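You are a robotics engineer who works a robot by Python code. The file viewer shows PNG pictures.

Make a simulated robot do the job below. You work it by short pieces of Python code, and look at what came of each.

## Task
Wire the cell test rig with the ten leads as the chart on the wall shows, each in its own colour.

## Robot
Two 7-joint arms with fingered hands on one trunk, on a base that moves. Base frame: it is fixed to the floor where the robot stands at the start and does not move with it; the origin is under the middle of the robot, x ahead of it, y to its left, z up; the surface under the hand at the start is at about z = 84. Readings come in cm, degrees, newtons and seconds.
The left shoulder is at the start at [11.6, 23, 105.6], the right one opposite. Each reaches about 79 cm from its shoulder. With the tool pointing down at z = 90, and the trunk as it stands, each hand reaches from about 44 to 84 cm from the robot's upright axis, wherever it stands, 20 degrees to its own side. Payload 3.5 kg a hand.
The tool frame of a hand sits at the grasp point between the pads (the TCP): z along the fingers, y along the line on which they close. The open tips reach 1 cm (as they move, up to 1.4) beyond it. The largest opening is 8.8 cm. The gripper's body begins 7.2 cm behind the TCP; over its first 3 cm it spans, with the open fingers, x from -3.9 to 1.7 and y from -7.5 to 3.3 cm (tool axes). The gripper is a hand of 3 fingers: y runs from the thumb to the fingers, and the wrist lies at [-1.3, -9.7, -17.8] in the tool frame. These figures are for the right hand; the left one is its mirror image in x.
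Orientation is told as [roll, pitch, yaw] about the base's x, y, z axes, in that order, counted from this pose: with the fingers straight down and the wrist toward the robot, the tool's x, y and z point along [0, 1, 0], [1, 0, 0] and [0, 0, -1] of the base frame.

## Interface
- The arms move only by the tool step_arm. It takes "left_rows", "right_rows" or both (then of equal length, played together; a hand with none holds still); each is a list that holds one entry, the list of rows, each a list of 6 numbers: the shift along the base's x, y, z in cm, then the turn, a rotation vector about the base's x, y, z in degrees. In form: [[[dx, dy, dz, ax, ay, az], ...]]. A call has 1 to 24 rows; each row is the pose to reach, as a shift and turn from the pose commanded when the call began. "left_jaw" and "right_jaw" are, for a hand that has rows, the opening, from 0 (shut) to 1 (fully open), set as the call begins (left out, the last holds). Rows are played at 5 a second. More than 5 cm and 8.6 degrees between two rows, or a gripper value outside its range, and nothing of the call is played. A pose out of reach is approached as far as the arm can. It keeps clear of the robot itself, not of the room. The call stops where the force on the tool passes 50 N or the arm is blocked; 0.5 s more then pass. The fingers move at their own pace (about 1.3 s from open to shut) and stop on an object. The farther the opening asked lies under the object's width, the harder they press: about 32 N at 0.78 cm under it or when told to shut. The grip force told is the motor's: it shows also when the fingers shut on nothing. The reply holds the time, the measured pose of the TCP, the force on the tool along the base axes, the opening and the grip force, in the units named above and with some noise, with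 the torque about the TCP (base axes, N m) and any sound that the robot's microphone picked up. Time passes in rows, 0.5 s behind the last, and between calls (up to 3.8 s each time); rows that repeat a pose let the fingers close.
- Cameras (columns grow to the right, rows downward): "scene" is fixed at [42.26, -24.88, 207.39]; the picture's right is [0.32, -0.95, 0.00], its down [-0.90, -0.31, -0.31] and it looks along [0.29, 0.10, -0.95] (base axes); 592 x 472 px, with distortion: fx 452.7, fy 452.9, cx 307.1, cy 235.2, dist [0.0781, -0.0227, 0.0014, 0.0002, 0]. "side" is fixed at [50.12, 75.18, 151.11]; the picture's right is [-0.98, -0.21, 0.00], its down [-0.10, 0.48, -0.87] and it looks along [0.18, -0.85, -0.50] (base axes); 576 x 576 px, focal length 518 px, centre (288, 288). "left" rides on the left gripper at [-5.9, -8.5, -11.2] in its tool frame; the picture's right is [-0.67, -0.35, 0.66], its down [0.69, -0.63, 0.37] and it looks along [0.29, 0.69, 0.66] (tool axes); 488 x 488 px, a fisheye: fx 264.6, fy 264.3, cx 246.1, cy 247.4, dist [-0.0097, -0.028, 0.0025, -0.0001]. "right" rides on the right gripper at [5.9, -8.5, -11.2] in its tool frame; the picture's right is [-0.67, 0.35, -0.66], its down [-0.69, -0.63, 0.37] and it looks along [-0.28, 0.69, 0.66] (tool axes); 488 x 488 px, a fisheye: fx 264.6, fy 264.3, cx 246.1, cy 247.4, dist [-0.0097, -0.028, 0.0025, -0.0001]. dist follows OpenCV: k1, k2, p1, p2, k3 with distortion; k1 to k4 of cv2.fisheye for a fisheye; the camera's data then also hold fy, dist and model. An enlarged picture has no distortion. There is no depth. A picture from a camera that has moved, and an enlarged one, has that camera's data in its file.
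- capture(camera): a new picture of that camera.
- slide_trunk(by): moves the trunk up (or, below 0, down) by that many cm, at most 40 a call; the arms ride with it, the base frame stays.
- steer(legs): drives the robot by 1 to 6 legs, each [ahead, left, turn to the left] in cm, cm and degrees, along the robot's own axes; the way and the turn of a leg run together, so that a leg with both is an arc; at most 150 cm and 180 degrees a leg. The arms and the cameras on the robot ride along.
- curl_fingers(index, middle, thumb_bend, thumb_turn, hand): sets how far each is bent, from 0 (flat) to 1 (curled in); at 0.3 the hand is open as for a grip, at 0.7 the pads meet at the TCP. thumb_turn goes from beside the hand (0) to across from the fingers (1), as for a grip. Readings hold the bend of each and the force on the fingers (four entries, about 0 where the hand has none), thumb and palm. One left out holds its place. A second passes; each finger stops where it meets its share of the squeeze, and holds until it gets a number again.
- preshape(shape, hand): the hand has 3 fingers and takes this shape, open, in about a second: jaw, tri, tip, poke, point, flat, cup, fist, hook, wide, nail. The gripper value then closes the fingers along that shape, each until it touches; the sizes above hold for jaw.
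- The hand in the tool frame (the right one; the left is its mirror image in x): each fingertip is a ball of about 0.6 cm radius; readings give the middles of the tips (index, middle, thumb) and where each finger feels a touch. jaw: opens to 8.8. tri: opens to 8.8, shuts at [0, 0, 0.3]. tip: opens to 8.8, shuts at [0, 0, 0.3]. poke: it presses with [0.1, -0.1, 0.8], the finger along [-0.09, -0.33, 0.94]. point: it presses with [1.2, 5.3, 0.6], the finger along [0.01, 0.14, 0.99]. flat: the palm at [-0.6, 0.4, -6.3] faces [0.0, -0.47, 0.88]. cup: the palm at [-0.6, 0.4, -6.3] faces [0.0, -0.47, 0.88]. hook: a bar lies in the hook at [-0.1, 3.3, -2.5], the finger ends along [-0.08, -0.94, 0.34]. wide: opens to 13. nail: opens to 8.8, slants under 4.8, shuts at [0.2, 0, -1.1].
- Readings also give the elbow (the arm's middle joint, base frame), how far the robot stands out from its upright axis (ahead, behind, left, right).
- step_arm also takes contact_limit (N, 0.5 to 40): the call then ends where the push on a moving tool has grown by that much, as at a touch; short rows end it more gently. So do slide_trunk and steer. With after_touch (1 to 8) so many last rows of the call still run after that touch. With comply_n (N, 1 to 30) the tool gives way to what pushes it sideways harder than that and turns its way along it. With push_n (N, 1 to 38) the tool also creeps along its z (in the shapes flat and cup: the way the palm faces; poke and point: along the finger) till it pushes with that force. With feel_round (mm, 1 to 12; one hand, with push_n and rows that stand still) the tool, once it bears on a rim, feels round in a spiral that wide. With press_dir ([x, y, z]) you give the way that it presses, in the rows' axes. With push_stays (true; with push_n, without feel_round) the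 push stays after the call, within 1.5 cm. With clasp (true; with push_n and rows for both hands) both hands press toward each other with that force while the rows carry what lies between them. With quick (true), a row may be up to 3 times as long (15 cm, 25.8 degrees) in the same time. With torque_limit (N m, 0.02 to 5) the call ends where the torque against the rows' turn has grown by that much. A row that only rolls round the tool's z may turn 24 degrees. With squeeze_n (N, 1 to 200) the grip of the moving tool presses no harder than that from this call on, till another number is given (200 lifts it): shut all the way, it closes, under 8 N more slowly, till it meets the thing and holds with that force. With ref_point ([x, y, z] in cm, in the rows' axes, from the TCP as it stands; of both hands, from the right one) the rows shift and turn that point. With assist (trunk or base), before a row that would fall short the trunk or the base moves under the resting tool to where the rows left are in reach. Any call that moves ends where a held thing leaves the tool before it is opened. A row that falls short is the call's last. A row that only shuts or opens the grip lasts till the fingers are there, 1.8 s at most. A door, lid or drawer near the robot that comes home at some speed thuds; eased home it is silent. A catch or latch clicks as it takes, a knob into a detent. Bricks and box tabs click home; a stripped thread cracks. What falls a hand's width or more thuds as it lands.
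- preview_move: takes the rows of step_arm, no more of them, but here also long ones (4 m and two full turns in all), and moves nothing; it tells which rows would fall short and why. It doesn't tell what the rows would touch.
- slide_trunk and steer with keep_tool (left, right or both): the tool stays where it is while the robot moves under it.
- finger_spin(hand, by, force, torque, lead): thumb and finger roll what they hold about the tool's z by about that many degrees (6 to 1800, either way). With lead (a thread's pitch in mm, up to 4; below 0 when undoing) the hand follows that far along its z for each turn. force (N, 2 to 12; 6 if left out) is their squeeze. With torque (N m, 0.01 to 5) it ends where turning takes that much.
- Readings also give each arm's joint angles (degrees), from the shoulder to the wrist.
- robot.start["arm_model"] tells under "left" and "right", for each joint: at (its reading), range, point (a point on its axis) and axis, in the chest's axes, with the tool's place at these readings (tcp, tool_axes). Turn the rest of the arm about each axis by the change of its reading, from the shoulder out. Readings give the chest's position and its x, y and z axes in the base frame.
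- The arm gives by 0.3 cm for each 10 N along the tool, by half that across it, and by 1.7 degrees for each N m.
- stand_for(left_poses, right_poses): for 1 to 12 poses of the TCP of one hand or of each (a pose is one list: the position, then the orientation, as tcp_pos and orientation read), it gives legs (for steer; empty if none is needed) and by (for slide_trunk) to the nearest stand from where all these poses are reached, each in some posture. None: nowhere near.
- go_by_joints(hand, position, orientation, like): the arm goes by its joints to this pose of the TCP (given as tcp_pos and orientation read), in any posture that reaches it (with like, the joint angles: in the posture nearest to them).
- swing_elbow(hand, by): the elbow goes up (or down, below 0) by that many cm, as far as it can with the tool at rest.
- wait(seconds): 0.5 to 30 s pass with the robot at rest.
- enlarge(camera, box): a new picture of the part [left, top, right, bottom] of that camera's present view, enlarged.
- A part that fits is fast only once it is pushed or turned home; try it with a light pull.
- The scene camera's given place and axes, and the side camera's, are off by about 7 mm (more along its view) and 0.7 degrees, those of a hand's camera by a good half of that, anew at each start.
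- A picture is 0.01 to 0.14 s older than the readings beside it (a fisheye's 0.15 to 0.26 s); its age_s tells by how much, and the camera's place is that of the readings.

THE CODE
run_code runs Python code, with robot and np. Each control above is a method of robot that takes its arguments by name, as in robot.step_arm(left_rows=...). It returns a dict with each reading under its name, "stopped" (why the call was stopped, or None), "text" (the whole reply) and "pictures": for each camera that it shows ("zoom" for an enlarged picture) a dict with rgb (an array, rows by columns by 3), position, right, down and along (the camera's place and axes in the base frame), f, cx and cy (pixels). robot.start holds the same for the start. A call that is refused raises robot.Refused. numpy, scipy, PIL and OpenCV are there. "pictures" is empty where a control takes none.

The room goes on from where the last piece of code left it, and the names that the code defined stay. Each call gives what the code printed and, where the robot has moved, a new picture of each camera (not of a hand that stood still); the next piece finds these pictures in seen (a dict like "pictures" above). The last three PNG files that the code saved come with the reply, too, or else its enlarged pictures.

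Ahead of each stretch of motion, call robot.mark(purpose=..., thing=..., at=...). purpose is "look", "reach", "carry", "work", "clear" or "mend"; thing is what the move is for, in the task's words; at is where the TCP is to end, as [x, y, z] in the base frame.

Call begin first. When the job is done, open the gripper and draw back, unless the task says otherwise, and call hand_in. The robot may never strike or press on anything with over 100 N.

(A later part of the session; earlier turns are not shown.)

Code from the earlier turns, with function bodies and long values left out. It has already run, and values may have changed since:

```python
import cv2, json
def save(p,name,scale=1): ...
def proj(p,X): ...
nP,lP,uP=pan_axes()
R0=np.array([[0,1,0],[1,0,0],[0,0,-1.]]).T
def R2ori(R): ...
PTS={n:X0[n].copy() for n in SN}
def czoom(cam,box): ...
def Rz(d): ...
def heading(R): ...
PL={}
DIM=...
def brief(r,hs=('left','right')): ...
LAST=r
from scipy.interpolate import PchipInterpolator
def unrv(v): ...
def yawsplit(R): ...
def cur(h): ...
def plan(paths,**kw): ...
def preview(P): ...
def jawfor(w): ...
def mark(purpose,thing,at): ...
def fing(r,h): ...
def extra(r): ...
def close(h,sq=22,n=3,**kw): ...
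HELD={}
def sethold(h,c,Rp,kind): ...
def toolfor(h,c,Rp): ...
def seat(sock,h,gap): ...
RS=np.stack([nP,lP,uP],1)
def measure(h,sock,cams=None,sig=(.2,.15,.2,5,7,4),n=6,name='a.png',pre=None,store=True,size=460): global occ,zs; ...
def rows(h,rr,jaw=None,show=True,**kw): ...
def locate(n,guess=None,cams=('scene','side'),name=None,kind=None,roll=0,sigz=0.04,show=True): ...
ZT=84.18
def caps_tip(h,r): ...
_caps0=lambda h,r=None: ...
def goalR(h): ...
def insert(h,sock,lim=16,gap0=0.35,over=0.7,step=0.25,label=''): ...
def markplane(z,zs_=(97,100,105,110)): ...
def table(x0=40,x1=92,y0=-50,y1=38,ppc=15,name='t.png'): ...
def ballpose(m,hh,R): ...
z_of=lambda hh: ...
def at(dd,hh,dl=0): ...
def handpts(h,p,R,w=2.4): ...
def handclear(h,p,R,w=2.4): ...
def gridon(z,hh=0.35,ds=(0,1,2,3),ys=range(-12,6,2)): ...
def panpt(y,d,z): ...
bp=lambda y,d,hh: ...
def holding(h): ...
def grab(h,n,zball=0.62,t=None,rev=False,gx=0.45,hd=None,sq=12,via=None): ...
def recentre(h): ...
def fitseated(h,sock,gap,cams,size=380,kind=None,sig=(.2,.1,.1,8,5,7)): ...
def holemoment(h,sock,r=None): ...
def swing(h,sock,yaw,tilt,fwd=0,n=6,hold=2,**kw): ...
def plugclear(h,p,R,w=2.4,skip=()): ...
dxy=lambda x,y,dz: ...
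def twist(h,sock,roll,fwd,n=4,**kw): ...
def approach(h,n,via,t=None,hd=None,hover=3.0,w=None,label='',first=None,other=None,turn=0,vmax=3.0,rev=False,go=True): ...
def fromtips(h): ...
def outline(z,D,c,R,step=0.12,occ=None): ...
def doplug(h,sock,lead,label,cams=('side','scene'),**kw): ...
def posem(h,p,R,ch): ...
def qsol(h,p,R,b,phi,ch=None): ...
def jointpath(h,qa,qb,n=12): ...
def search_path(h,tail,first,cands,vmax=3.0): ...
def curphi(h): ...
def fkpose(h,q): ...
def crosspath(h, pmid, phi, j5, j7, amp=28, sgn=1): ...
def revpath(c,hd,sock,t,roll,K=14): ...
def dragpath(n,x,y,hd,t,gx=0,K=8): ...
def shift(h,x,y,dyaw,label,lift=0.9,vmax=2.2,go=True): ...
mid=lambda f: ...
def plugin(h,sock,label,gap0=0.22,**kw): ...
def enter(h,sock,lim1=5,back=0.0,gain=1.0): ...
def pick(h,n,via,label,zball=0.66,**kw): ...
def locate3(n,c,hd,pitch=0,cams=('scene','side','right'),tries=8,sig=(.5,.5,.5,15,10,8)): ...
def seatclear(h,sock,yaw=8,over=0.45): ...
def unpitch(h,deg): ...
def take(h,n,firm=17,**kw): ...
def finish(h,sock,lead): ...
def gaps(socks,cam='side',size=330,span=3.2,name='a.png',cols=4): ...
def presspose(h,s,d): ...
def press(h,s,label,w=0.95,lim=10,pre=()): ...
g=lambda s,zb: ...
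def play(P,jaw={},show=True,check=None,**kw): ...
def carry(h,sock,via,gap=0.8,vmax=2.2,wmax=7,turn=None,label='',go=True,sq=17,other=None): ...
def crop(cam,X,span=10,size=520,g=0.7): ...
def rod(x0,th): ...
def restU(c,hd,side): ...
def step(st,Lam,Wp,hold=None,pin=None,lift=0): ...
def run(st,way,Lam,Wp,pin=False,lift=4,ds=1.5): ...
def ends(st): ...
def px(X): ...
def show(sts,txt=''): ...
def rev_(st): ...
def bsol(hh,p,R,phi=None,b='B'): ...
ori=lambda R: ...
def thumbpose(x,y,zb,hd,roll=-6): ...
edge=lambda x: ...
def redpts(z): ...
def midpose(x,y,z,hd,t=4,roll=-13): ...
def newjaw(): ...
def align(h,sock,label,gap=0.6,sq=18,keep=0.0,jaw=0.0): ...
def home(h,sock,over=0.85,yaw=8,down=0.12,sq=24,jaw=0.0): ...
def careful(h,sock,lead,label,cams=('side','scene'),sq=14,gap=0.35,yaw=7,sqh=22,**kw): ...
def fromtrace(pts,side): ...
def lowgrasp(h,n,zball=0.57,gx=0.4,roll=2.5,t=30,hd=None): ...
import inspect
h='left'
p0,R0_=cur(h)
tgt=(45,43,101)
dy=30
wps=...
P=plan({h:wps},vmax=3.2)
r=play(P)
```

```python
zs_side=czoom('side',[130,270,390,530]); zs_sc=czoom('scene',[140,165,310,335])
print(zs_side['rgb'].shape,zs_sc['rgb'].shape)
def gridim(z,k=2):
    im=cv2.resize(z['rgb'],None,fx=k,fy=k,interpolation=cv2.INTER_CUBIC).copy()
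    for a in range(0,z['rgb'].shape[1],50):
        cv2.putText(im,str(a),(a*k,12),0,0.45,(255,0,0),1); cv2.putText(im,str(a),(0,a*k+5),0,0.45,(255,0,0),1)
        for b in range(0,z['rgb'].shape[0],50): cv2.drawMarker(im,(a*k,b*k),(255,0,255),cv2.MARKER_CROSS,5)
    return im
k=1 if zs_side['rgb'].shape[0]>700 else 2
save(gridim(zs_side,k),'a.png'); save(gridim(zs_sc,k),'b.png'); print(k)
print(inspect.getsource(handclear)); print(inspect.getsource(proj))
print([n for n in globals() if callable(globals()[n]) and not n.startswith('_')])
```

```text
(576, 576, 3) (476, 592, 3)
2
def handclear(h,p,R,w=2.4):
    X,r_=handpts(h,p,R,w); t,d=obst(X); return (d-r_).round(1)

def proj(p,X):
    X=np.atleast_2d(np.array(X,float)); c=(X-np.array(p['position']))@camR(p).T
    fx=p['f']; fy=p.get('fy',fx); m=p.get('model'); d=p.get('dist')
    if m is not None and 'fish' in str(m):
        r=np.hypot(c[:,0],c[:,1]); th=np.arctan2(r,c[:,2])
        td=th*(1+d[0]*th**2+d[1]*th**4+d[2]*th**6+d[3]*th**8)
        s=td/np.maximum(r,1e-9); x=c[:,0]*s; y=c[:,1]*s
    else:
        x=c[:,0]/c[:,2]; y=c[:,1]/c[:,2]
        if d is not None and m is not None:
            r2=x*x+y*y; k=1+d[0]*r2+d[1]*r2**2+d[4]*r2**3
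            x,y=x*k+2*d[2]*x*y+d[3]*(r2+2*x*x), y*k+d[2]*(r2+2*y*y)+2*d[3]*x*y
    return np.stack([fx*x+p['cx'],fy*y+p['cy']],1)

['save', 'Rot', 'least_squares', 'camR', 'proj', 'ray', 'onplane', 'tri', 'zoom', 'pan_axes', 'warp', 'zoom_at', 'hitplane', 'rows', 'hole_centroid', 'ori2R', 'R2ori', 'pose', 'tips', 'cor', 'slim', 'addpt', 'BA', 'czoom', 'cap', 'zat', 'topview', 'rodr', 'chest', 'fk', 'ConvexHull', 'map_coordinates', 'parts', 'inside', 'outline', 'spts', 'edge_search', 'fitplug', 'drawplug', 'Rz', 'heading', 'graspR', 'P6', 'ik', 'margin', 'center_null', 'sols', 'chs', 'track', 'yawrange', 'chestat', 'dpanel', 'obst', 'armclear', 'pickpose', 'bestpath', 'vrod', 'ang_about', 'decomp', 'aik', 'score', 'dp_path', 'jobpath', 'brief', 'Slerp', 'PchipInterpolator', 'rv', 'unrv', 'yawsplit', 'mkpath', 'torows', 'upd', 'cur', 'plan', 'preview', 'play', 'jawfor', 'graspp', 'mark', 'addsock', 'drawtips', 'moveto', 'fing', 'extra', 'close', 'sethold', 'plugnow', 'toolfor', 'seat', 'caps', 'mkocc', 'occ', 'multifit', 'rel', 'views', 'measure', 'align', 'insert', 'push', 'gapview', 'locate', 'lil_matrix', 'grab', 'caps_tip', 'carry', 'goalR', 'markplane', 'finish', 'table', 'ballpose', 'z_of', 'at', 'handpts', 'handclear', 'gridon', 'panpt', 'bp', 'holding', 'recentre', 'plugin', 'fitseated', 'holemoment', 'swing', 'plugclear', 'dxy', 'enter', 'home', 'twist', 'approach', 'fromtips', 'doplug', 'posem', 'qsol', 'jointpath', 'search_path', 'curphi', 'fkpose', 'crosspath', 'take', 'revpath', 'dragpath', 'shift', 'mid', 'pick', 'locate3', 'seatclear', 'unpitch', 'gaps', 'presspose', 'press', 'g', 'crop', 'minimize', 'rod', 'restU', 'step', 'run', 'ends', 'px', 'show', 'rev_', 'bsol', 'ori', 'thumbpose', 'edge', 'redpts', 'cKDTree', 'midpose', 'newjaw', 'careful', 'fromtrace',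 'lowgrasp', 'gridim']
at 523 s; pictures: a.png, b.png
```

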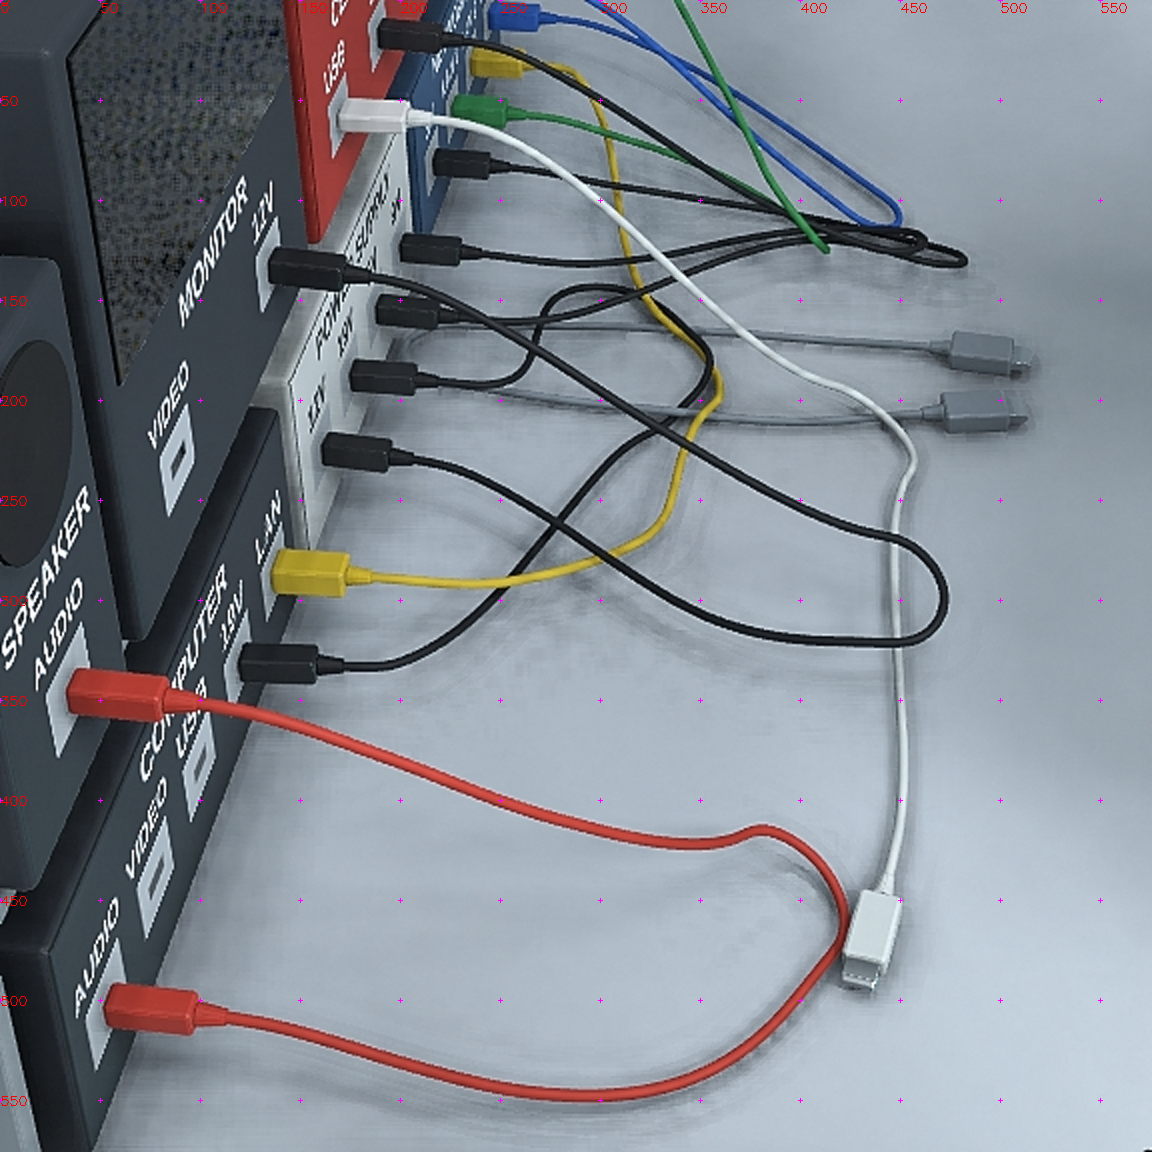

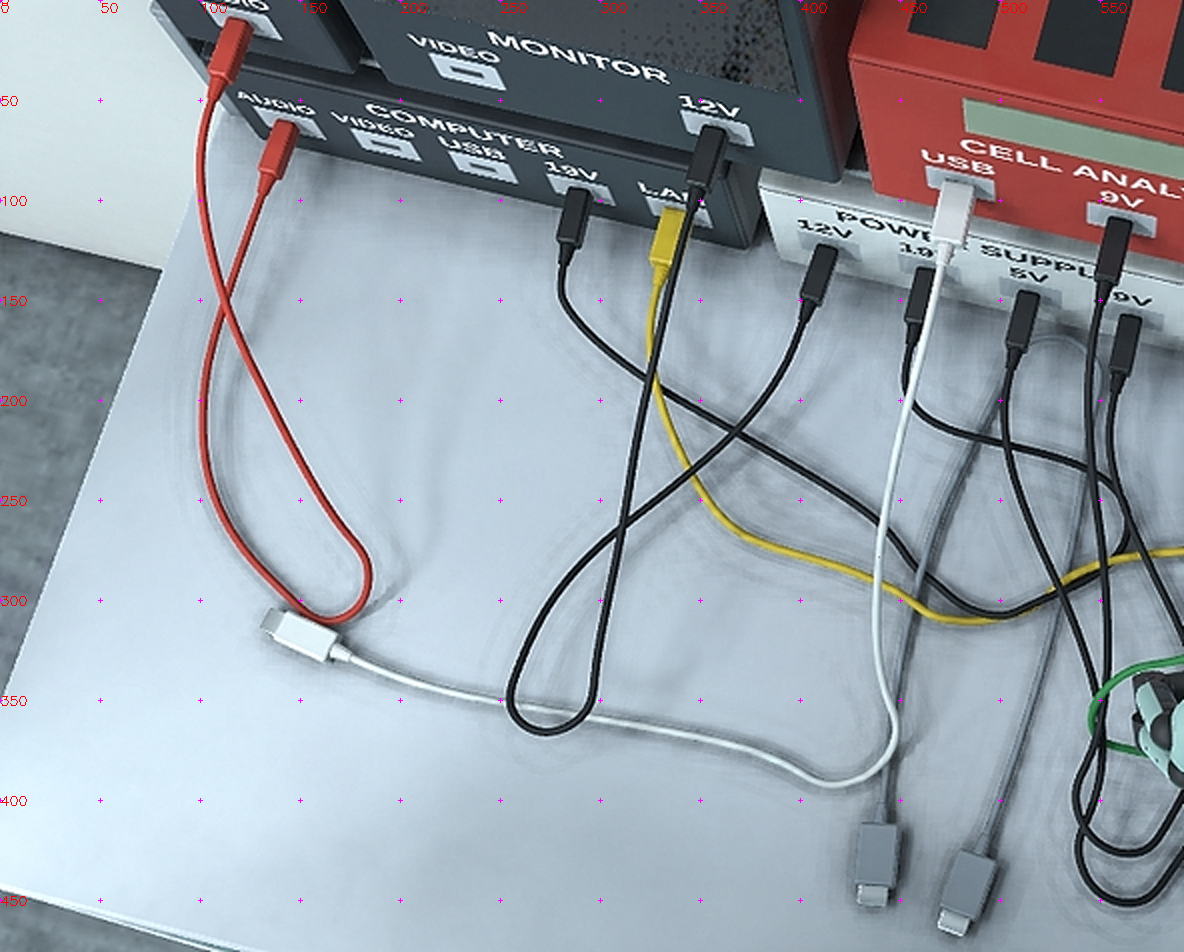

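```python
def dens(pl,n=200):
    pl=np.array(pl,float); s=np.r_[0,np.cumsum(np.linalg.norm(np.diff(pl,axis=0),axis=1))]; t=np.linspace(0,s[-1],n)
    return PchipInterpolator(s,pl)(t)
def tricurve(za,pa,zb,pb,n=200):
    A=dens(pa,n); B=dens(pb,n)
    def rr(z,uv):
        d=np.array([z['along']+np.array(z['right'])*(u-z['cx'])/z['f']+np.array(z['down'])*(v-z['cy'])/z.get('fy',z['f']) for u,v in uv]); return np.array(z['position']),d/np.linalg.norm(d,axis=1,keepdims=True)
    oa,da=rr(za,A); ob,db=rr(zb,B); N=np.cross(da[:,None],db[None]); C=np.abs(N@(ob-oa))/np.linalg.norm(N,axis=2)
    Dp=np.full((n,n),1e9); Dp[0,0]=0; Bk=np.zeros((n,n),int)
    for i in range(n):
        for j in range(n):
            if i==j==0: continue
            o=[Dp[i-1,j-1] if i and j else 1e9,Dp[i-1,j]+0.03 if i else 1e9,Dp[i,j-1]+0.03 if j else 1e9]; k=int(np.argmin(o)); Dp[i,j]=o[k]+C[i,j]; Bk[i,j]=k
    i=j=n-1; X=[]
    while i or j:
        M=np.stack([da[i],-db[j]],1); t=np.linalg.lstsq(M,ob-oa,rcond=None)[0]; X.append((oa+da[i]*t[0]+ob+db[j]*t[1])/2)
        k=Bk[i,j]; i,j=(i-1,j-1) if k==0 else (i-1,j) if k==1 else (i,j-1)
    X=np.array(X[::-1]); from scipy.ndimage import gaussian_filter1d as gf
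    return gf(X,2,axis=0,mode='nearest')
CORD={}
CORD['kA']=tricurve(zs_side,np.array([(370,274),(430,288),(500,326),(600,388),(700,452),(800,505),(860,529),(905,540),(935,565),(945,600),(930,632),(895,642),(800,638),(730,623),(660,590),(560,523),(490,483),(412,457)])/2,
  zs_sc,np.array([(695,210),(675,290),(655,380),(625,520),(605,620),(595,690),(578,722),(548,734),(520,722),(510,695),(525,645),(570,578),(625,525),(700,468),(750,420),(785,370),(805,320)])/2)
CORD['red']=tricurve(zs_side,np.array([(200,704),(270,717),(380,757),(500,800),(600,830),(680,844),(725,840),(765,829),(810,855),(838,895),(842,935),(815,980),(760,1040),(690,1080),(600,1096),(500,1088),(380,1055),(290,1028),(226,1017)])/2,
  zs_sc,np.array([(212,100),(200,170),(207,240),(228,305),(270,400),(310,480),(345,530),(366,560),(367,590),(355,615),(330,623),(300,608),(255,565),(220,510),(204,440),(208,370),(228,295),(250,235),(265,197)])/2)
CORD['white']=tricurve(zs_side,np.array([(432,118),(490,132),(550,165),(620,218),(700,295),(770,352),(810,377),(860,393),(895,422),(912,460),(902,495),(895,540),(896,620),(903,720),(903,800),(890,880)])/2,
  zs_sc,np.array([(943,265),(925,340),(900,440),(882,540),(877,620),(885,680),(896,725),(885,760),(850,783),(820,783),(780,760),(720,740),(600,718),(500,702),(420,685),(350,657)])/2)
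for k,X in CORD.items(): print(k,'len',np.linalg.norm(np.diff(X,axis=0),axis=1).sum()); print(X[::12].round(1).tolist())
```

```text
kA len 53.325976273062764
[[77.0, 4.9, 100.3], [74.4, 4.7, 99.5], [71.8, 4.6, 98.0], [69.2, 4.5, 96.3], [66.7, 4.4, 94.5], [64.0, 4.3, 92.8], [61.3, 4.1, 91.2], [58.5, 3.7, 89.8], [55.5, 3.7, 88.9], [54.5, 6.3, 87.8], [57.1, 7.8, 87.6], [60.1, 7.7, 87.2], [63.2, 6.9, 86.8], [66.1, 5.4, 86.6], [68.9, 3.7, 86.6], [71.8, 2.2, 87.0], [74.9, 1.2, 87.5]]
red len 53.534807395285824
[[74.7, 27.9, 100.4], [72.4, 27.5, 99.8], [70.2, 26.9, 98.3], [68.1, 25.8, 96.3], [66.3, 24.4, 94.2], [64.4, 22.9, 92.0], [62.6, 21.2, 89.9], [61.0, 19.2, 88.1], [59.3, 17.1, 86.6], [56.9, 17.3, 84.7], [56.5, 19.8, 84.1], [57.7, 22.9, 84.4], [59.5, 25.6, 84.7], [61.9, 27.4, 85.2], [64.5, 28.5, 85.8], [67.1, 29.1, 86.5], [69.8, 29.2, 87.2], [72.5, 29.2, 87.7]]
white len 53.66385464875347
[[78.2, -6.6, 100.5], [75.8, -6.9, 99.9], [73.5, -7.0, 98.5], [71.3, -7.1, 96.9], [69.2, -7.2, 94.9], [67.3, -7.4, 92.7], [65.2, -7.8, 90.5], [63.1, -8.6, 88.1], [60.7, -10.1, 86.1], [58.2, -9.6, 84.8], [57.1, -6.9, 84.3], [57.2, -3.9, 85.3], [57.0, -0.7, 85.2], [56.6, 2.5, 84.7], [56.0, 5.7, 84.6], [55.5, 8.7, 84.6], [55.1, 11.5, 84.2], [54.9, 14.7, 84.4]]
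at 523 s; pictures: none, as the robot has not moved
```

```python
def cordclear(h,p,R,w=2.4,names=None):
    X,r_=handpts(h,p,R,w); out={}
    for k,C in CORD.items():
        if names and k not in names: continue
        d=np.linalg.norm(X[:,None]-C[None],axis=2).min(1)-r_-0.2; out[k]=(round(float(d.min()),1),int(d.argmin()))
    return out
h='right'; n='white2'
save(locate(n,guess=(55.27,18.96,86)),'b.png'); print(DIM['usb'],DIM['vid'])
pg,Rg=lowgrasp(h,n,zball=0.68,gx=0.45); a=Rz(heading(PL[n][1]))[:,0]; print(pg,R2ori(Rg),yawsplit(Rg))
print('grasp',cordclear(h,pg,Rg,2.8),handclear(h,pg,Rg,2.8))
p1=pg-a*3.8+[0,0,1.0]; print('pre',cordclear(h,p1,Rg,2.8))
Rp=PL[n][1]; Hc=dict(c=Rg.T@(PL[n][0]-pg),R=Rg.T@Rz(heading(Rp)),kind='usb'); HELD[h]=Hc
for s in ['C_USB','C_VID']:
    pp,Rpp=toolfor(h,seat(s,h,-1.0),RS); print(s,pp,cordclear(h,pp,Rpp,1.6),plugclear(h,pp,Rpp,1.6),handclear(h,pp,Rpp,1.6))
p0,R0_=cur(h); y0,t0_=yawsplit(R0_); y1,t1=yawsplit(Rg); dy=(y1-y0+180)%360-180; print(y0,y1,dy)
wps=[(np.array([59,-8,102.]),Rz(y0+dy*0.45)@unrv(t0_+(t1-t0_)*0.45)@R0,dy*0.45),(np.array([55.5,10,95.]),Rz(y0+dy*0.92)@unrv(t0_+(t1-t0_)*0.92)@R0,dy*0.47),(p1+[0,-0.5,2.5],Rg,dy*0.08),(p1,Rg,0)]
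P=plan({h:wps},vmax=3.0); P[h]+=[P[h][-1]]; print(len(P[h]),preview({h:P[h]+[(pg,Rg)]}))
for p,R in P[h][::2]: print(p.round(1),cordclear(h,p,R,2.8),handclear(h,p,R,2.8).min())
```

```text
white2 [55.26 18.96 84.59] [-2.08 -1.02 85.37] 0.71 d panel [24.72]
{'w': 1.6, 'h': 0.9, 'L': 1.0, 'tw': 1.2, 'th': 0.45} {'w': 2.0, 'h': 1.0, 'L': 0.95, 'tw': 1.4, 'th': 0.45}
[55.22 18.38 85.09] [-30.    -2.5  175.37] (np.float64(174.69646944700685), array([-29.98,  -2.62,   0.  ]))
grasp {'kA': (-0.3, 12), 'red': (-0.3, 7), 'white': (2.0, 0)} [26.  26.8 27.7 26.5 26.3 26.6 22.  21.2 20.4 24.4 16.9 10.5 15.9]
pre {'kA': (-0.1, 12), 'red': (1.5, 6), 'white': (1.4, 6)}
C_USB [77.98 19.25 88.67] {'kA': (0.9, 11), 'red': (6.1, 9), 'white': (10.6, 11)} [5.2 5.9 6.7 8.1 6.7 6.7 2.4 1.6 2.6 6.9 5.4 2.  9. ] [ 1.2  2.1  3.2  5.3  3.4  1.2  1.1  1.9  3.   3.7  3.2  4.4 11.7]
C_VID [77.46 24.43 88.67] {'kA': (4.8, 11), 'red': (2.3, 9), 'white': (14.3, 12)} [2.5 2.  2.5 5.5 3.7 2.4 5.2 6.1 6.4 3.4 5.7 5.4 9. ] [ 1.2  2.1  3.2  5.3  3.4  1.2  1.1  1.9  3.   3.7  3.2  4.4 11.7]
124.69169674198105 174.69646944700685 50.0047727050258
19 every row is in reach
right fingertips at the last pose, as now bent (base frame): [[53.3, 18.6, 84.8], [55.7, 16.8, 88.9], [57.4, 18.2, 84.7]]
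[ 63.5 -22.9 104.8] {'kA': (26.8, 0), 'red': (41.4, 0), 'white': (17.3, 0)} 18.4
[ 61.9 -18.1 104.1] {'kA': (22.8, 0), 'red': (36.8, 0), 'white': (14.6, 0)} 17.8
[ 60.2 -12.7 103.1] {'kA': (18.3, 0), 'red': (31.7, 0), 'white': (11.7, 6)} 16.8
[ 58.8  -7.2 101.8] {'kA': (14.1, 0), 'red': (26.7, 0), 'white': (9.9, 6)} 15.6
[ 57.6  -1.8 100.4] {'kA': (9.8, 6), 'red': (21.7, 0), 'white': (10.7, 6)} 14.3
[56.6  3.6 98.5] {'kA': (6.5, 6), 'red': (16.9, 0), 'white': (11.0, 12)} 13.0
[55.7  8.7 96. ] {'kA': (6.1, 6), 'red': (11.6, 6), 'white': (8.6, 12)} 12.0
[55.1 12.6 91.9] {'kA': (5.0, 12), 'red': (6.0, 6), 'white': (6.6, 6)} 11.4
[54.9 14.4 87.2] {'kA': (0.6, 12), 'red': (1.9, 6), 'white': (2.2, 6)} 11.2
[54.9 14.6 86.1] {'kA': (-0.1, 12), 'red': (1.5, 6), 'white': (1.4, 6)} 11.2
at 523 s; pictures: scene, side, b.png
```

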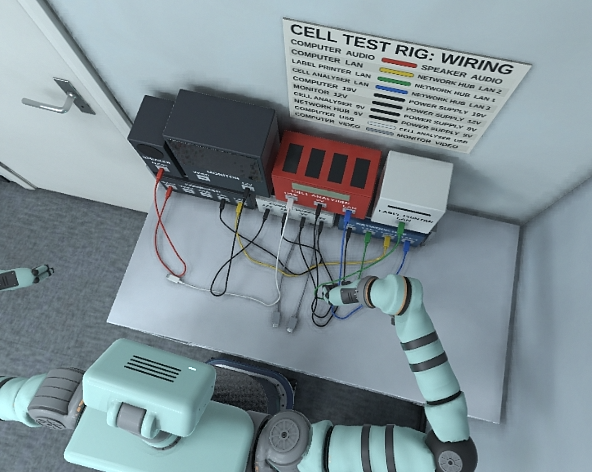

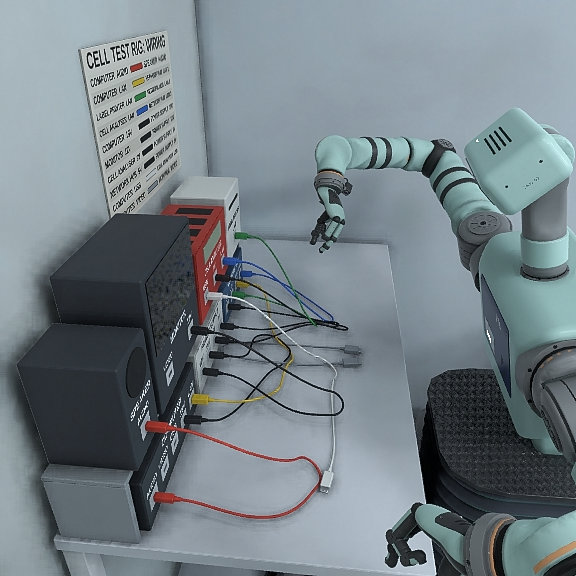

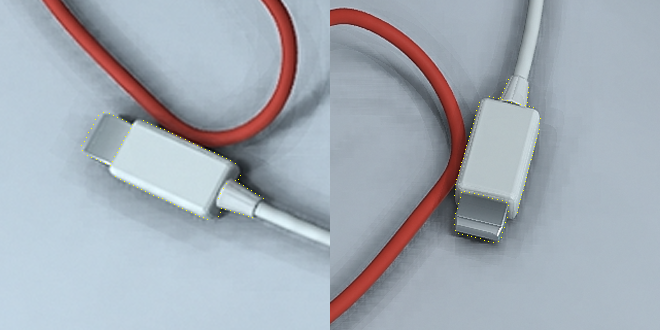

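```python
for t in [30,27,25,22,20]:
    pg,Rg=lowgrasp(h,n,zball=0.68,gx=0.45,t=t); p1=pg-a*3.3+[0,0,0.9]
    HELD[h]=dict(c=Rg.T@(PL[n][0]-pg),R=Rg.T@Rz(heading(PL[n][1])),kind='usb')
    pp,Rpp=toolfor(h,seat('C_USB',h,-1.4),RS); S=PTS['C_USB']; W=unrv(uP*7)
    print(t,'grasp',cordclear(h,pg,Rg,2.8,['kA']),'pre',cordclear(h,p1,Rg,2.8,['kA']),handpts(h,pg,Rg)[0][12].round(1),'seat',cordclear(h,pp,Rpp,1.6,['kA']),plugclear(h,pp,Rpp,1.6)[6:].round(1),seatclear(h,'C_USB',7),cordclear(h,S+W@(pp-S),W@Rpp,1.6,['kA']),plugclear(h,S+W@(pp-S),W@Rpp,1.6)[6:])
```

```text
30 grasp {'kA': (-0.3, 12)} pre {'kA': (-0.6, 12)} [63.4  6.1 92.2] seat {'kA': (0.8, 11)} [2.4 1.6 2.5 6.8 5.3 1.7 9. ] [ 3.4  2.   2.6 10. ] {'kA': (-0.2, 11)} [2.2 1.4 2.3 6.8 4.4 0.3 7.8]
27 grasp {'kA': (0.1, 12)} pre {'kA': (-0.6, 12)} [63.4  6.5 92.8] seat {'kA': (0.8, 11)} [2.4 1.7 2.6 6.6 5.1 1.3 8.7] [3.  1.4 1.7 9.6] {'kA': (-0.1, 11)} [2.2 1.4 2.4 6.9 4.3 0.  7.1]
25 grasp {'kA': (0.4, 12)} pre {'kA': (-0.5, 12)} [63.5  6.8 93.2] seat {'kA': (0.8, 11)} [2.4 1.7 2.6 6.5 4.9 1.1 8.3] [2.7 1.1 1.1 9.3] {'kA': (0.0, 11)} [ 2.2  1.4  2.5  7.   4.2 -0.1  6.7]
22 grasp {'kA': (1.0, 12)} pre {'kA': (-0.2, 12)} [63.5  7.3 93.8] seat {'kA': (0.9, 11)} [2.4 1.7 2.7 6.3 4.8 0.8 7.8] [2.3 0.5 0.2 8.8] {'kA': (0.2, 11)} [ 2.2  1.5  2.5  6.8  4.1 -0.2  6.1]
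20 grasp {'kA': (1.4, 12)} pre {'kA': (0.1, 12)} [63.6  7.6 94.1] seat {'kA': (0.9, 11)} [2.4 1.7 2.7 6.2 4.7 0.6 7.4] [ 2.   0.1 -0.4  8.5] {'kA': (0.3, 11)} [ 2.2  1.5  2.6  6.7  4.1 -0.3  5.7]
at 523 s; pictures: none, as the robot has not moved
```

```python
pg,Rg=lowgrasp(h,n,zball=0.68,gx=0.45,t=30); a=Rz(heading(PL[n][1]))[:,0]; p1=pg-a*2.6+[0,0,0.7]
p0,R0_=cur(h); y0,t0_=yawsplit(R0_); y1,t1=yawsplit(Rg); dy=(y1-y0+180)%360-180
wps=[(np.array([59,-8,102.]),Rz(y0+dy*0.45)@unrv(t0_+(t1-t0_)*0.45)@R0,dy*0.45),(np.array([55.6,11,95.]),Rz(y0+dy*0.92)@unrv(t0_+(t1-t0_)*0.92)@R0,dy*0.47),(p1+[0,-0.2,2.8],Rg,dy*0.08),(p1,Rg,0)]
P=plan({h:wps},vmax=3.0); P[h]+=[P[h][-1]]
mark('reach','white lead, second plug',pg); r=play(P,jaw={h:jawfor(2.7)}); extra(r); print(p1-cur(h)[0],LAST['right_elbow'])
old=PL[n]; save(locate(n,sigz=0.02),'b.png')
save(np.hstack([crop(c,PL[n][0]+[1,-1,0.5],9,460) for c in ('side','scene','right')]),'a.png')
```

```text
t 527.4 stopped: None
  right [55.   15.71 85.77] [-29.8  -2.4 175.5] F [-0.6  0.   0. ] w 2.67 g 0.1 q [ 94.  22. -76.  84. -74.  74.  48.]
[0.01 0.08 0.02] [59.78, -21.46, 104.19]
white2 [55.29 18.98 84.61] [-2.03 -0.75 90.35] 0.66 d panel [24.69]
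at 528 s; pictures: scene, right, side, b.png, a.png
```

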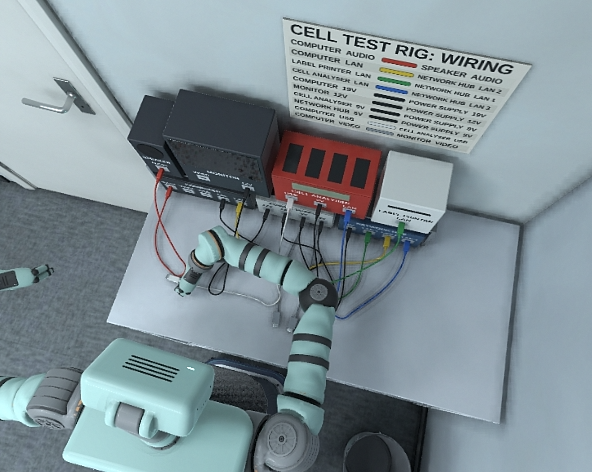

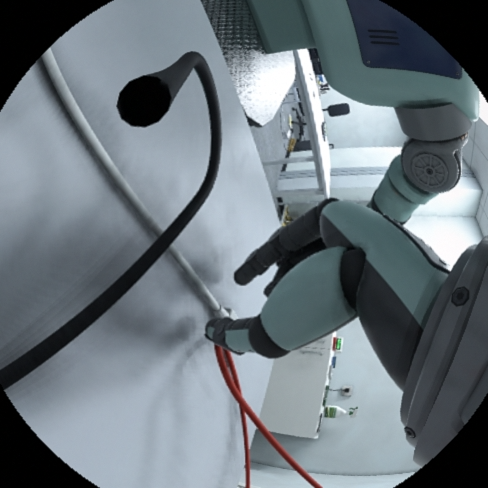

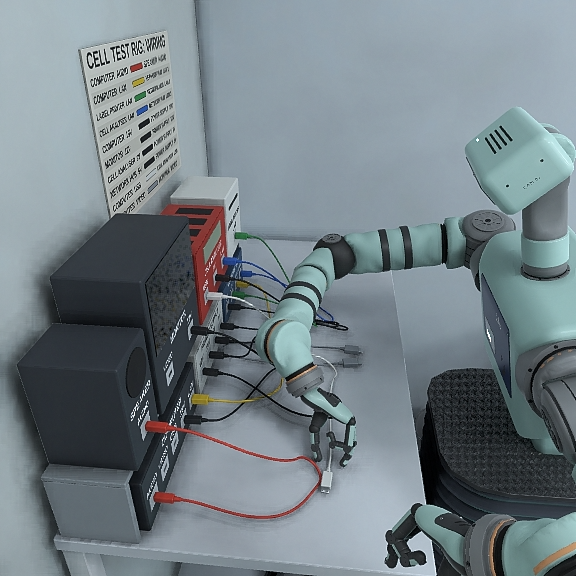

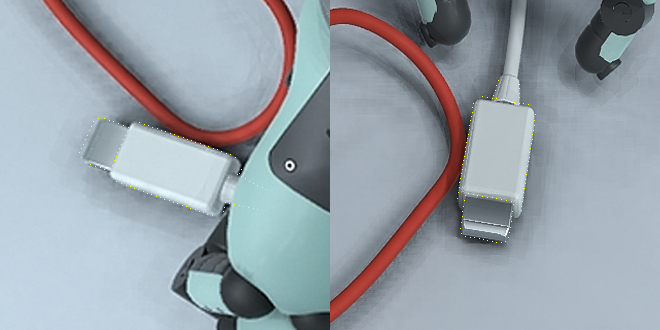

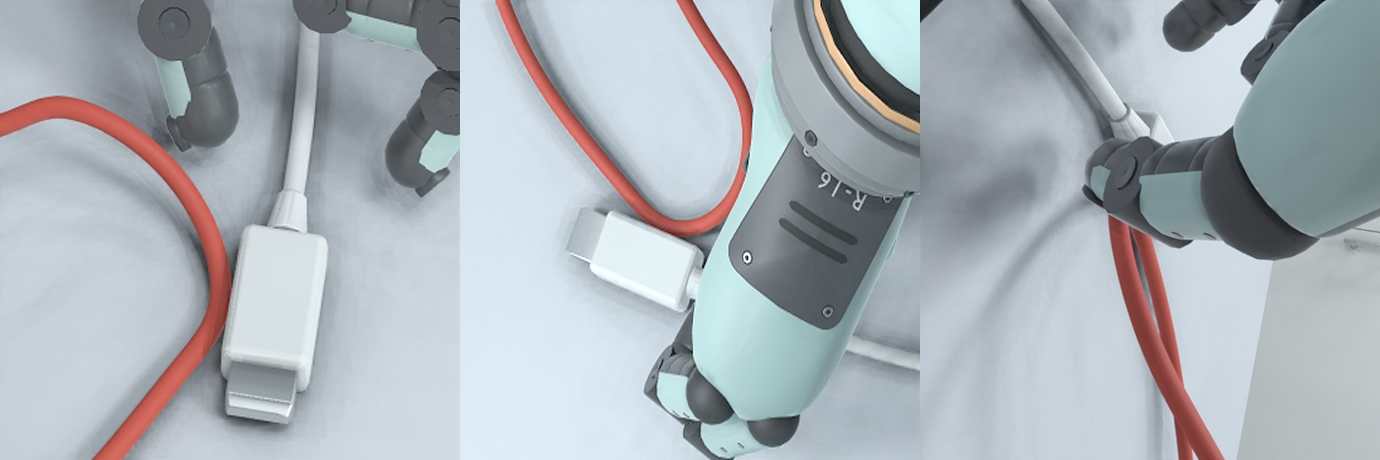

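```python
pg,Rg=lowgrasp(h,n,zball=0.70,gx=0.45,t=30,hd=89.5); a=Rz(89.5)[:,0]
wps=[(pg-a*2.1+[0,0,0.08],Rg),(pg,Rg)]
P=plan({h:wps},vmax=0.6,wmax=3); P[h]+=[P[h][-1]]
r=play(P,contact_limit=4); fing(r,h); extra(r); print(pg-cur(h)[0])
save(locate(n,sigz=0.02),'b.png')
save(np.hstack([crop(c,PL[n][0]+[1,0,0.5],9,460) for c in ('side','scene','right')]),'a.png')
```

```text
t 529.6 stopped: None
  right [55.18 18.4  85.08] [-30.1  -2.7 179.5] F [-0.7 -0.1  0.2] w 2.67 g 0.1 q [ 96.  15. -76.  73. -73.  80.  39.]
  tips [[0.05, 2.05, 0.48], [-0.78, -0.41, -3.94], [0.02, -2.11, 0.36]] ff [0.1, 0.0, 0.1, 0.1, 0.0, 0.0] M [0.02, -0.01, -0.05] | base z [84.74 88.86 84.66]
[ 0.12 -0.    0.03]
white2 [55.3  18.98 84.61] [-0.87 -1.15 89.99] 0.51 d panel [24.68]
at 530 s; pictures: scene, right, side, b.png, a.png
```

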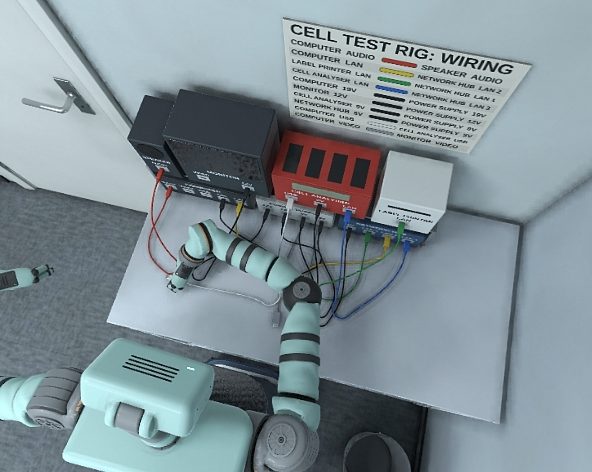

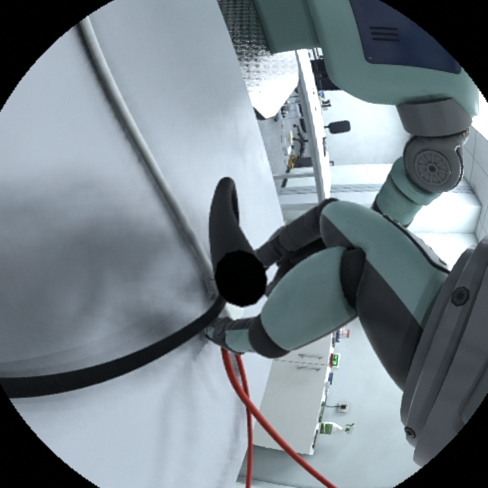

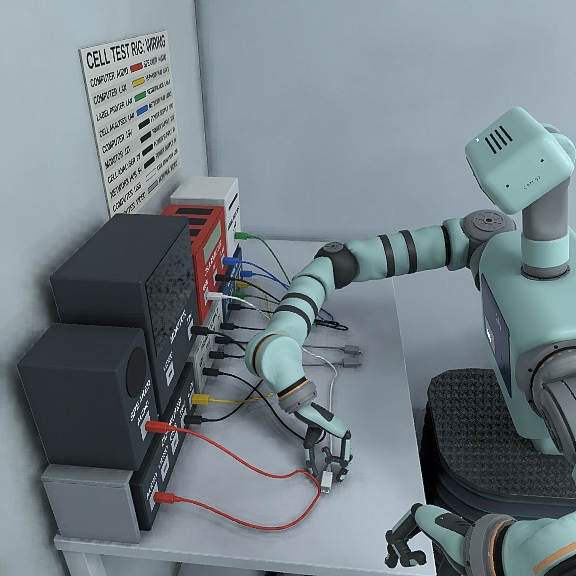

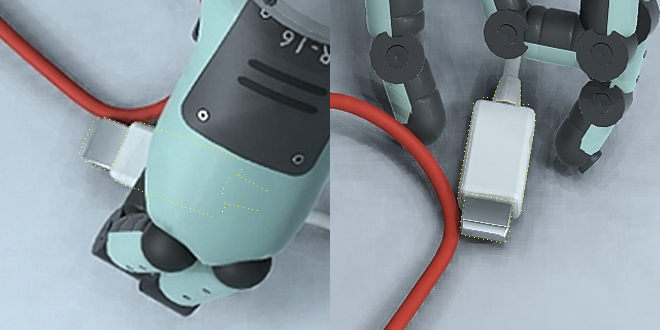

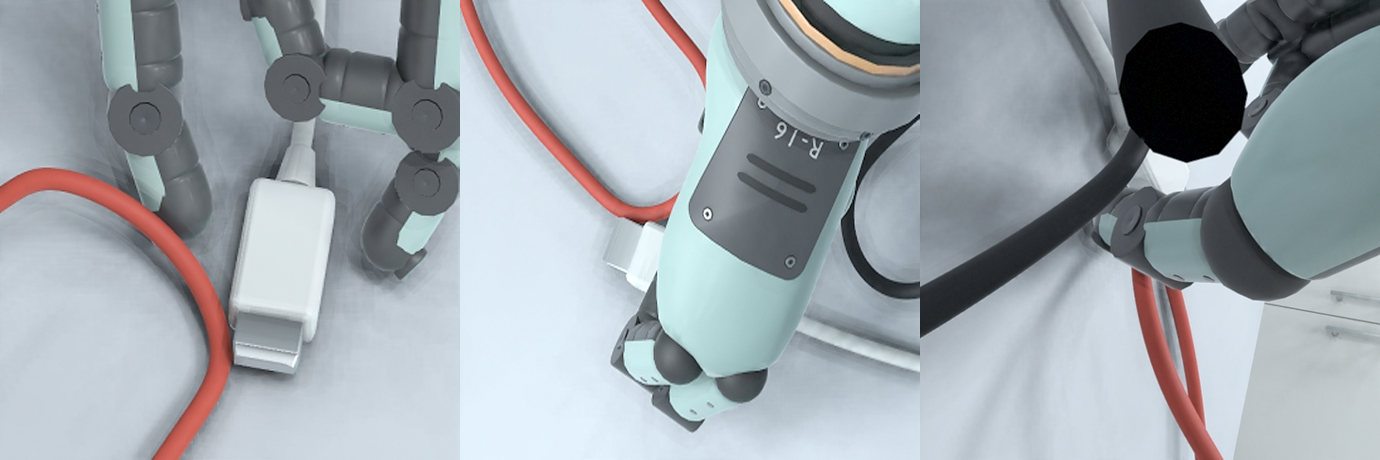

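```python
r=close(h,11,n=2); c=PL[n][0].copy(); c[2]=ZT+0.45; sethold(h,c,Rz(89.7),'usb'); print(holding(h))
if holding(h):
    mark('carry','white lead to COMPUTER USB',[78,19.3,88.7])
    r=rows(h,[[0,-0.05,0.25],[0,-0.4,0.9]],jaw=0.0,squeeze_n=15,show=False); extra(r); fromtips(h); brief(r,[h]); fing(r,h)
save(np.hstack([crop(c_,np.array([60,12,89.]),26,560) for c_ in ('side','scene')]),'a.png')
measure(h,'C_USB',cams=['side','scene'],size=420,sig=(.3,.15,.2,4,6,5),n=8,name='b.png',store=False);
```

```text
t 530.9 stopped: None
  right [55.19 18.4  85.08] [-30.1  -2.7 179.5] F [ 0.8  1.2 -0.2] w 1.3 g 10.9 q [ 96.  15. -76.  73. -73.  80.  39.]
  tips [[-0.03, 0.97, 0.28], [-0.7, -0.3, -4.26], [0.04, -1.37, 0.2]] ff [9.9, 0.1, 0.1, 0.0, 9.8, 0.0] M [-0.03, -0.01, 0.0] | base z [84.9  89.1  84.82]
  holding: True span 2.34 skew x,z [-0.07  0.08]
True
  holding: True span 2.34 skew x,z [-0.07  0.08]
t 531.8 stopped: None
  right [55.19 17.91 86.03] [-30.1  -2.7 179.5] F [-0.4  0.8  0.2] w 1.02 g 15.0 q [ 96.  16. -76.  75. -73.  80.  40.]
  tips [[0.12, 0.87, 0.26], [-0.63, -0.2, -4.88], [-0.33, -1.25, 0.19]] ff [14.6, 0.0, 0.0, 0.1, 14.6, 0.0] M [0.0, -0.01, 0.0] | base z [85.79 90.55 85.97]
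   fits [(np.float64(0.66), [0.11, -0.03, -0.1, -0.76, -3.32, 1.7]), (np.float64(0.66), [0.11, -0.03, -0.1, -1.03, -3.33, 1.7]), (np.float64(0.65), [0.11, -0.03, -0.1, -0.84, -3.28, 1.67])]
  tip to C_USB (in,left,up) [-24.74   4.09  -2.55] plug roll/pitch(down+)/yaw [-4.26 -3.   92.34]
at 532 s; pictures: scene, right, side, a.png, b.png
```

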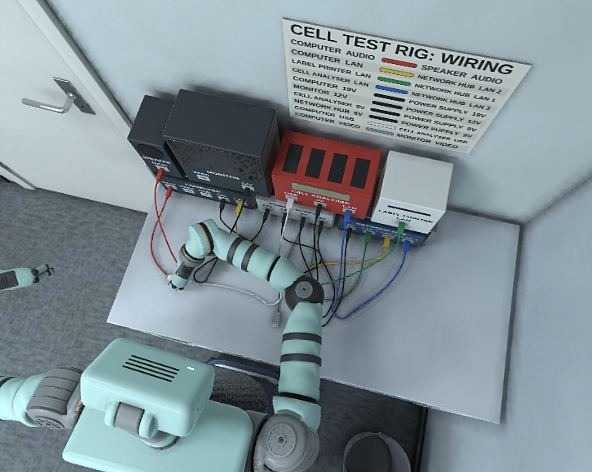

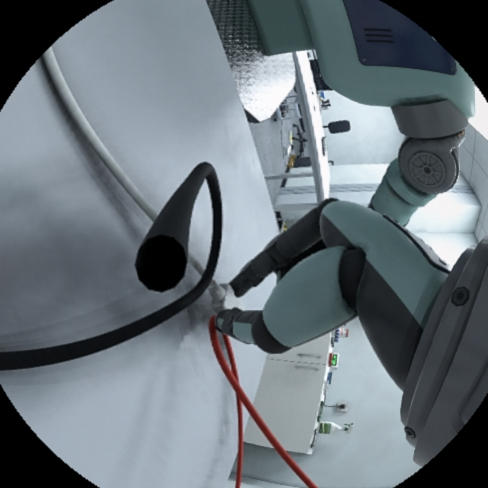

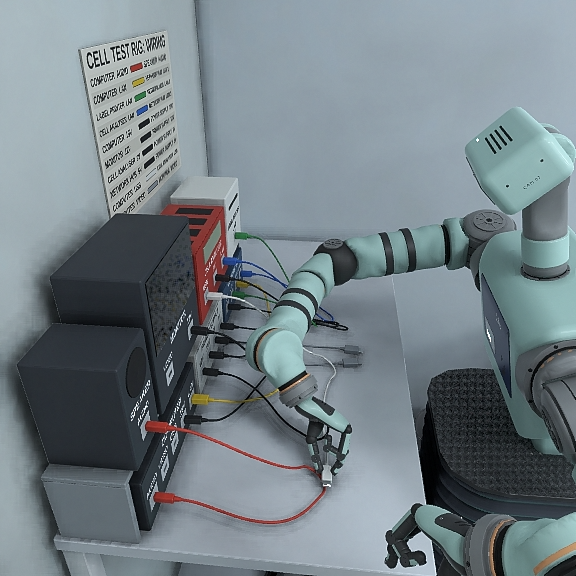

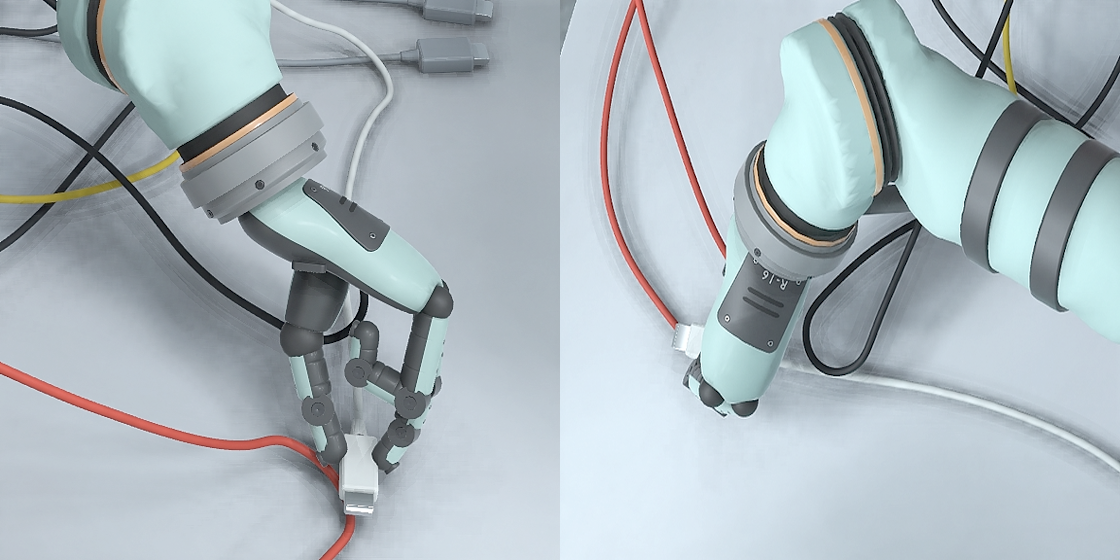

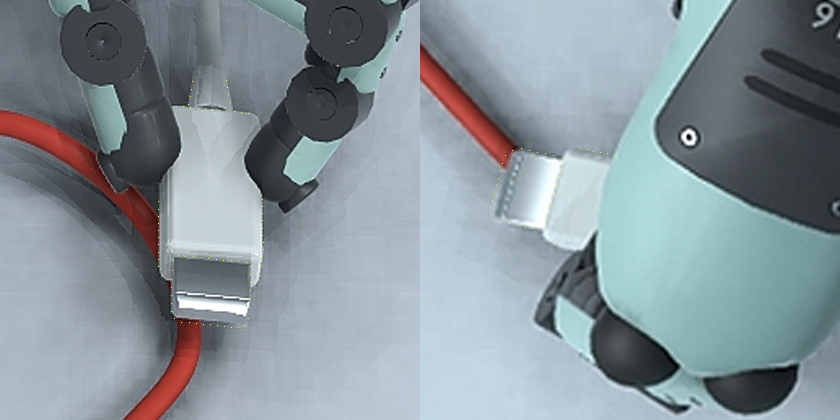

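```python
measure(h,'C_USB',cams=['side','scene'],size=420,sig=(.3,.15,.2,4,6,5),n=8,name='b.png');
via=[((55.8,16.0,88.8),0.2),((60.5,14.6,89.6),0.6),((68,16.8,89.3),0.92)]
sock='C_USB'; pp,Rpp=toolfor(h,seat(sock,h,0.9),RS); p0,R0_=cur(h); y0,t0_=yawsplit(R0_); y1,t1=yawsplit(Rpp); dy=(y1-y0+180)%360-180; print(dy,pp)
wps=[];fp=0
for p,f in via: wps.append((np.array(p,float),Rz(y0+dy*f)@unrv(t0_+(t1-t0_)*f)@R0,dy*(f-fp))); fp=f
wps.append((pp,Rpp,dy*(1-fp))); P=plan({h:wps},vmax=2.0,wmax=6); print(len(P[h]),preview(P))
for p,R in P[h][::2]:
    c=p+R@HELD[h]['c']; tip=c+R@HELD[h]['R'][:,0]*2.5
    print(p.round(1),cordclear(h,p,R,1.2,['kA','red']),plugclear(h,p,R,1.2).min(),'tip-red',np.linalg.norm(CORD['red']-tip,axis=1).min().round(1))
```

```text
fits [(np.float64(0.66), [0.11, -0.03, -0.1, -0.91, -3.32, 1.66]), (np.float64(0.65), [0.11, -0.03, -0.1, -1.02, -3.34, 1.69]), (np.float64(0.65), [0.11, -0.03, -0.1, -0.9, -3.28, 1.66])]
  tip to C_USB (in,left,up) [-24.74   4.09  -2.55] plug roll/pitch(down+)/yaw [-4.41 -3.   92.3 ]
-93.31443728208217 [76.02 19.31 88.77]
21 every row is in reach
right fingertips at the last pose, as now bent (base frame): [[76.3, 20.3, 88.6], [74.6, 18.7, 93.4], [76.4, 18.1, 88.5]]
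[55.2 17.6 86.5] {'kA': (-0.7, 12), 'red': (0.6, 6)} 7.3 tip-red 2.3
[55.5 16.5 88.2] {'kA': (1.2, 12), 'red': (1.7, 6)} 8.2 tip-red 3.7
[56.2 15.7 89. ] {'kA': (3.5, 12), 'red': (2.2, 6)} 9.0 tip-red 3.2
[57.4 15.1 89.4] {'kA': (4.9, 12), 'red': (2.6, 6)} 9.0 tip-red 1.9
[59.1 14.7 89.6] {'kA': (4.8, 7), 'red': (2.3, 0)} 9.0 tip-red 2.3
[61.1 14.6 89.6] {'kA': (4.7, 10), 'red': (2.1, 0)} 9.0 tip-red 4.0
[63.4 15.2 89.5] {'kA': (4.5, 10), 'red': (2.8, 0)} 9.0 tip-red 5.9
[66.5 16.3 89.4] {'kA': (4.4, 10), 'red': (2.8, 2)} 9.0 tip-red 8.2
[70.2 17.5 89.2] {'kA': (4.2, 12), 'red': (3.8, 2)} 5.8 tip-red 10.8
[73.9 18.6 88.9] {'kA': (2.8, 11), 'red': (4.4, 3)} 3.4 tip-red 10.8
[76.  19.3 88.8] {'kA': (2.0, 11), 'red': (5.2, 9)} 2.6 tip-red 10.8
at 532 s; pictures: scene, side, b.png
```

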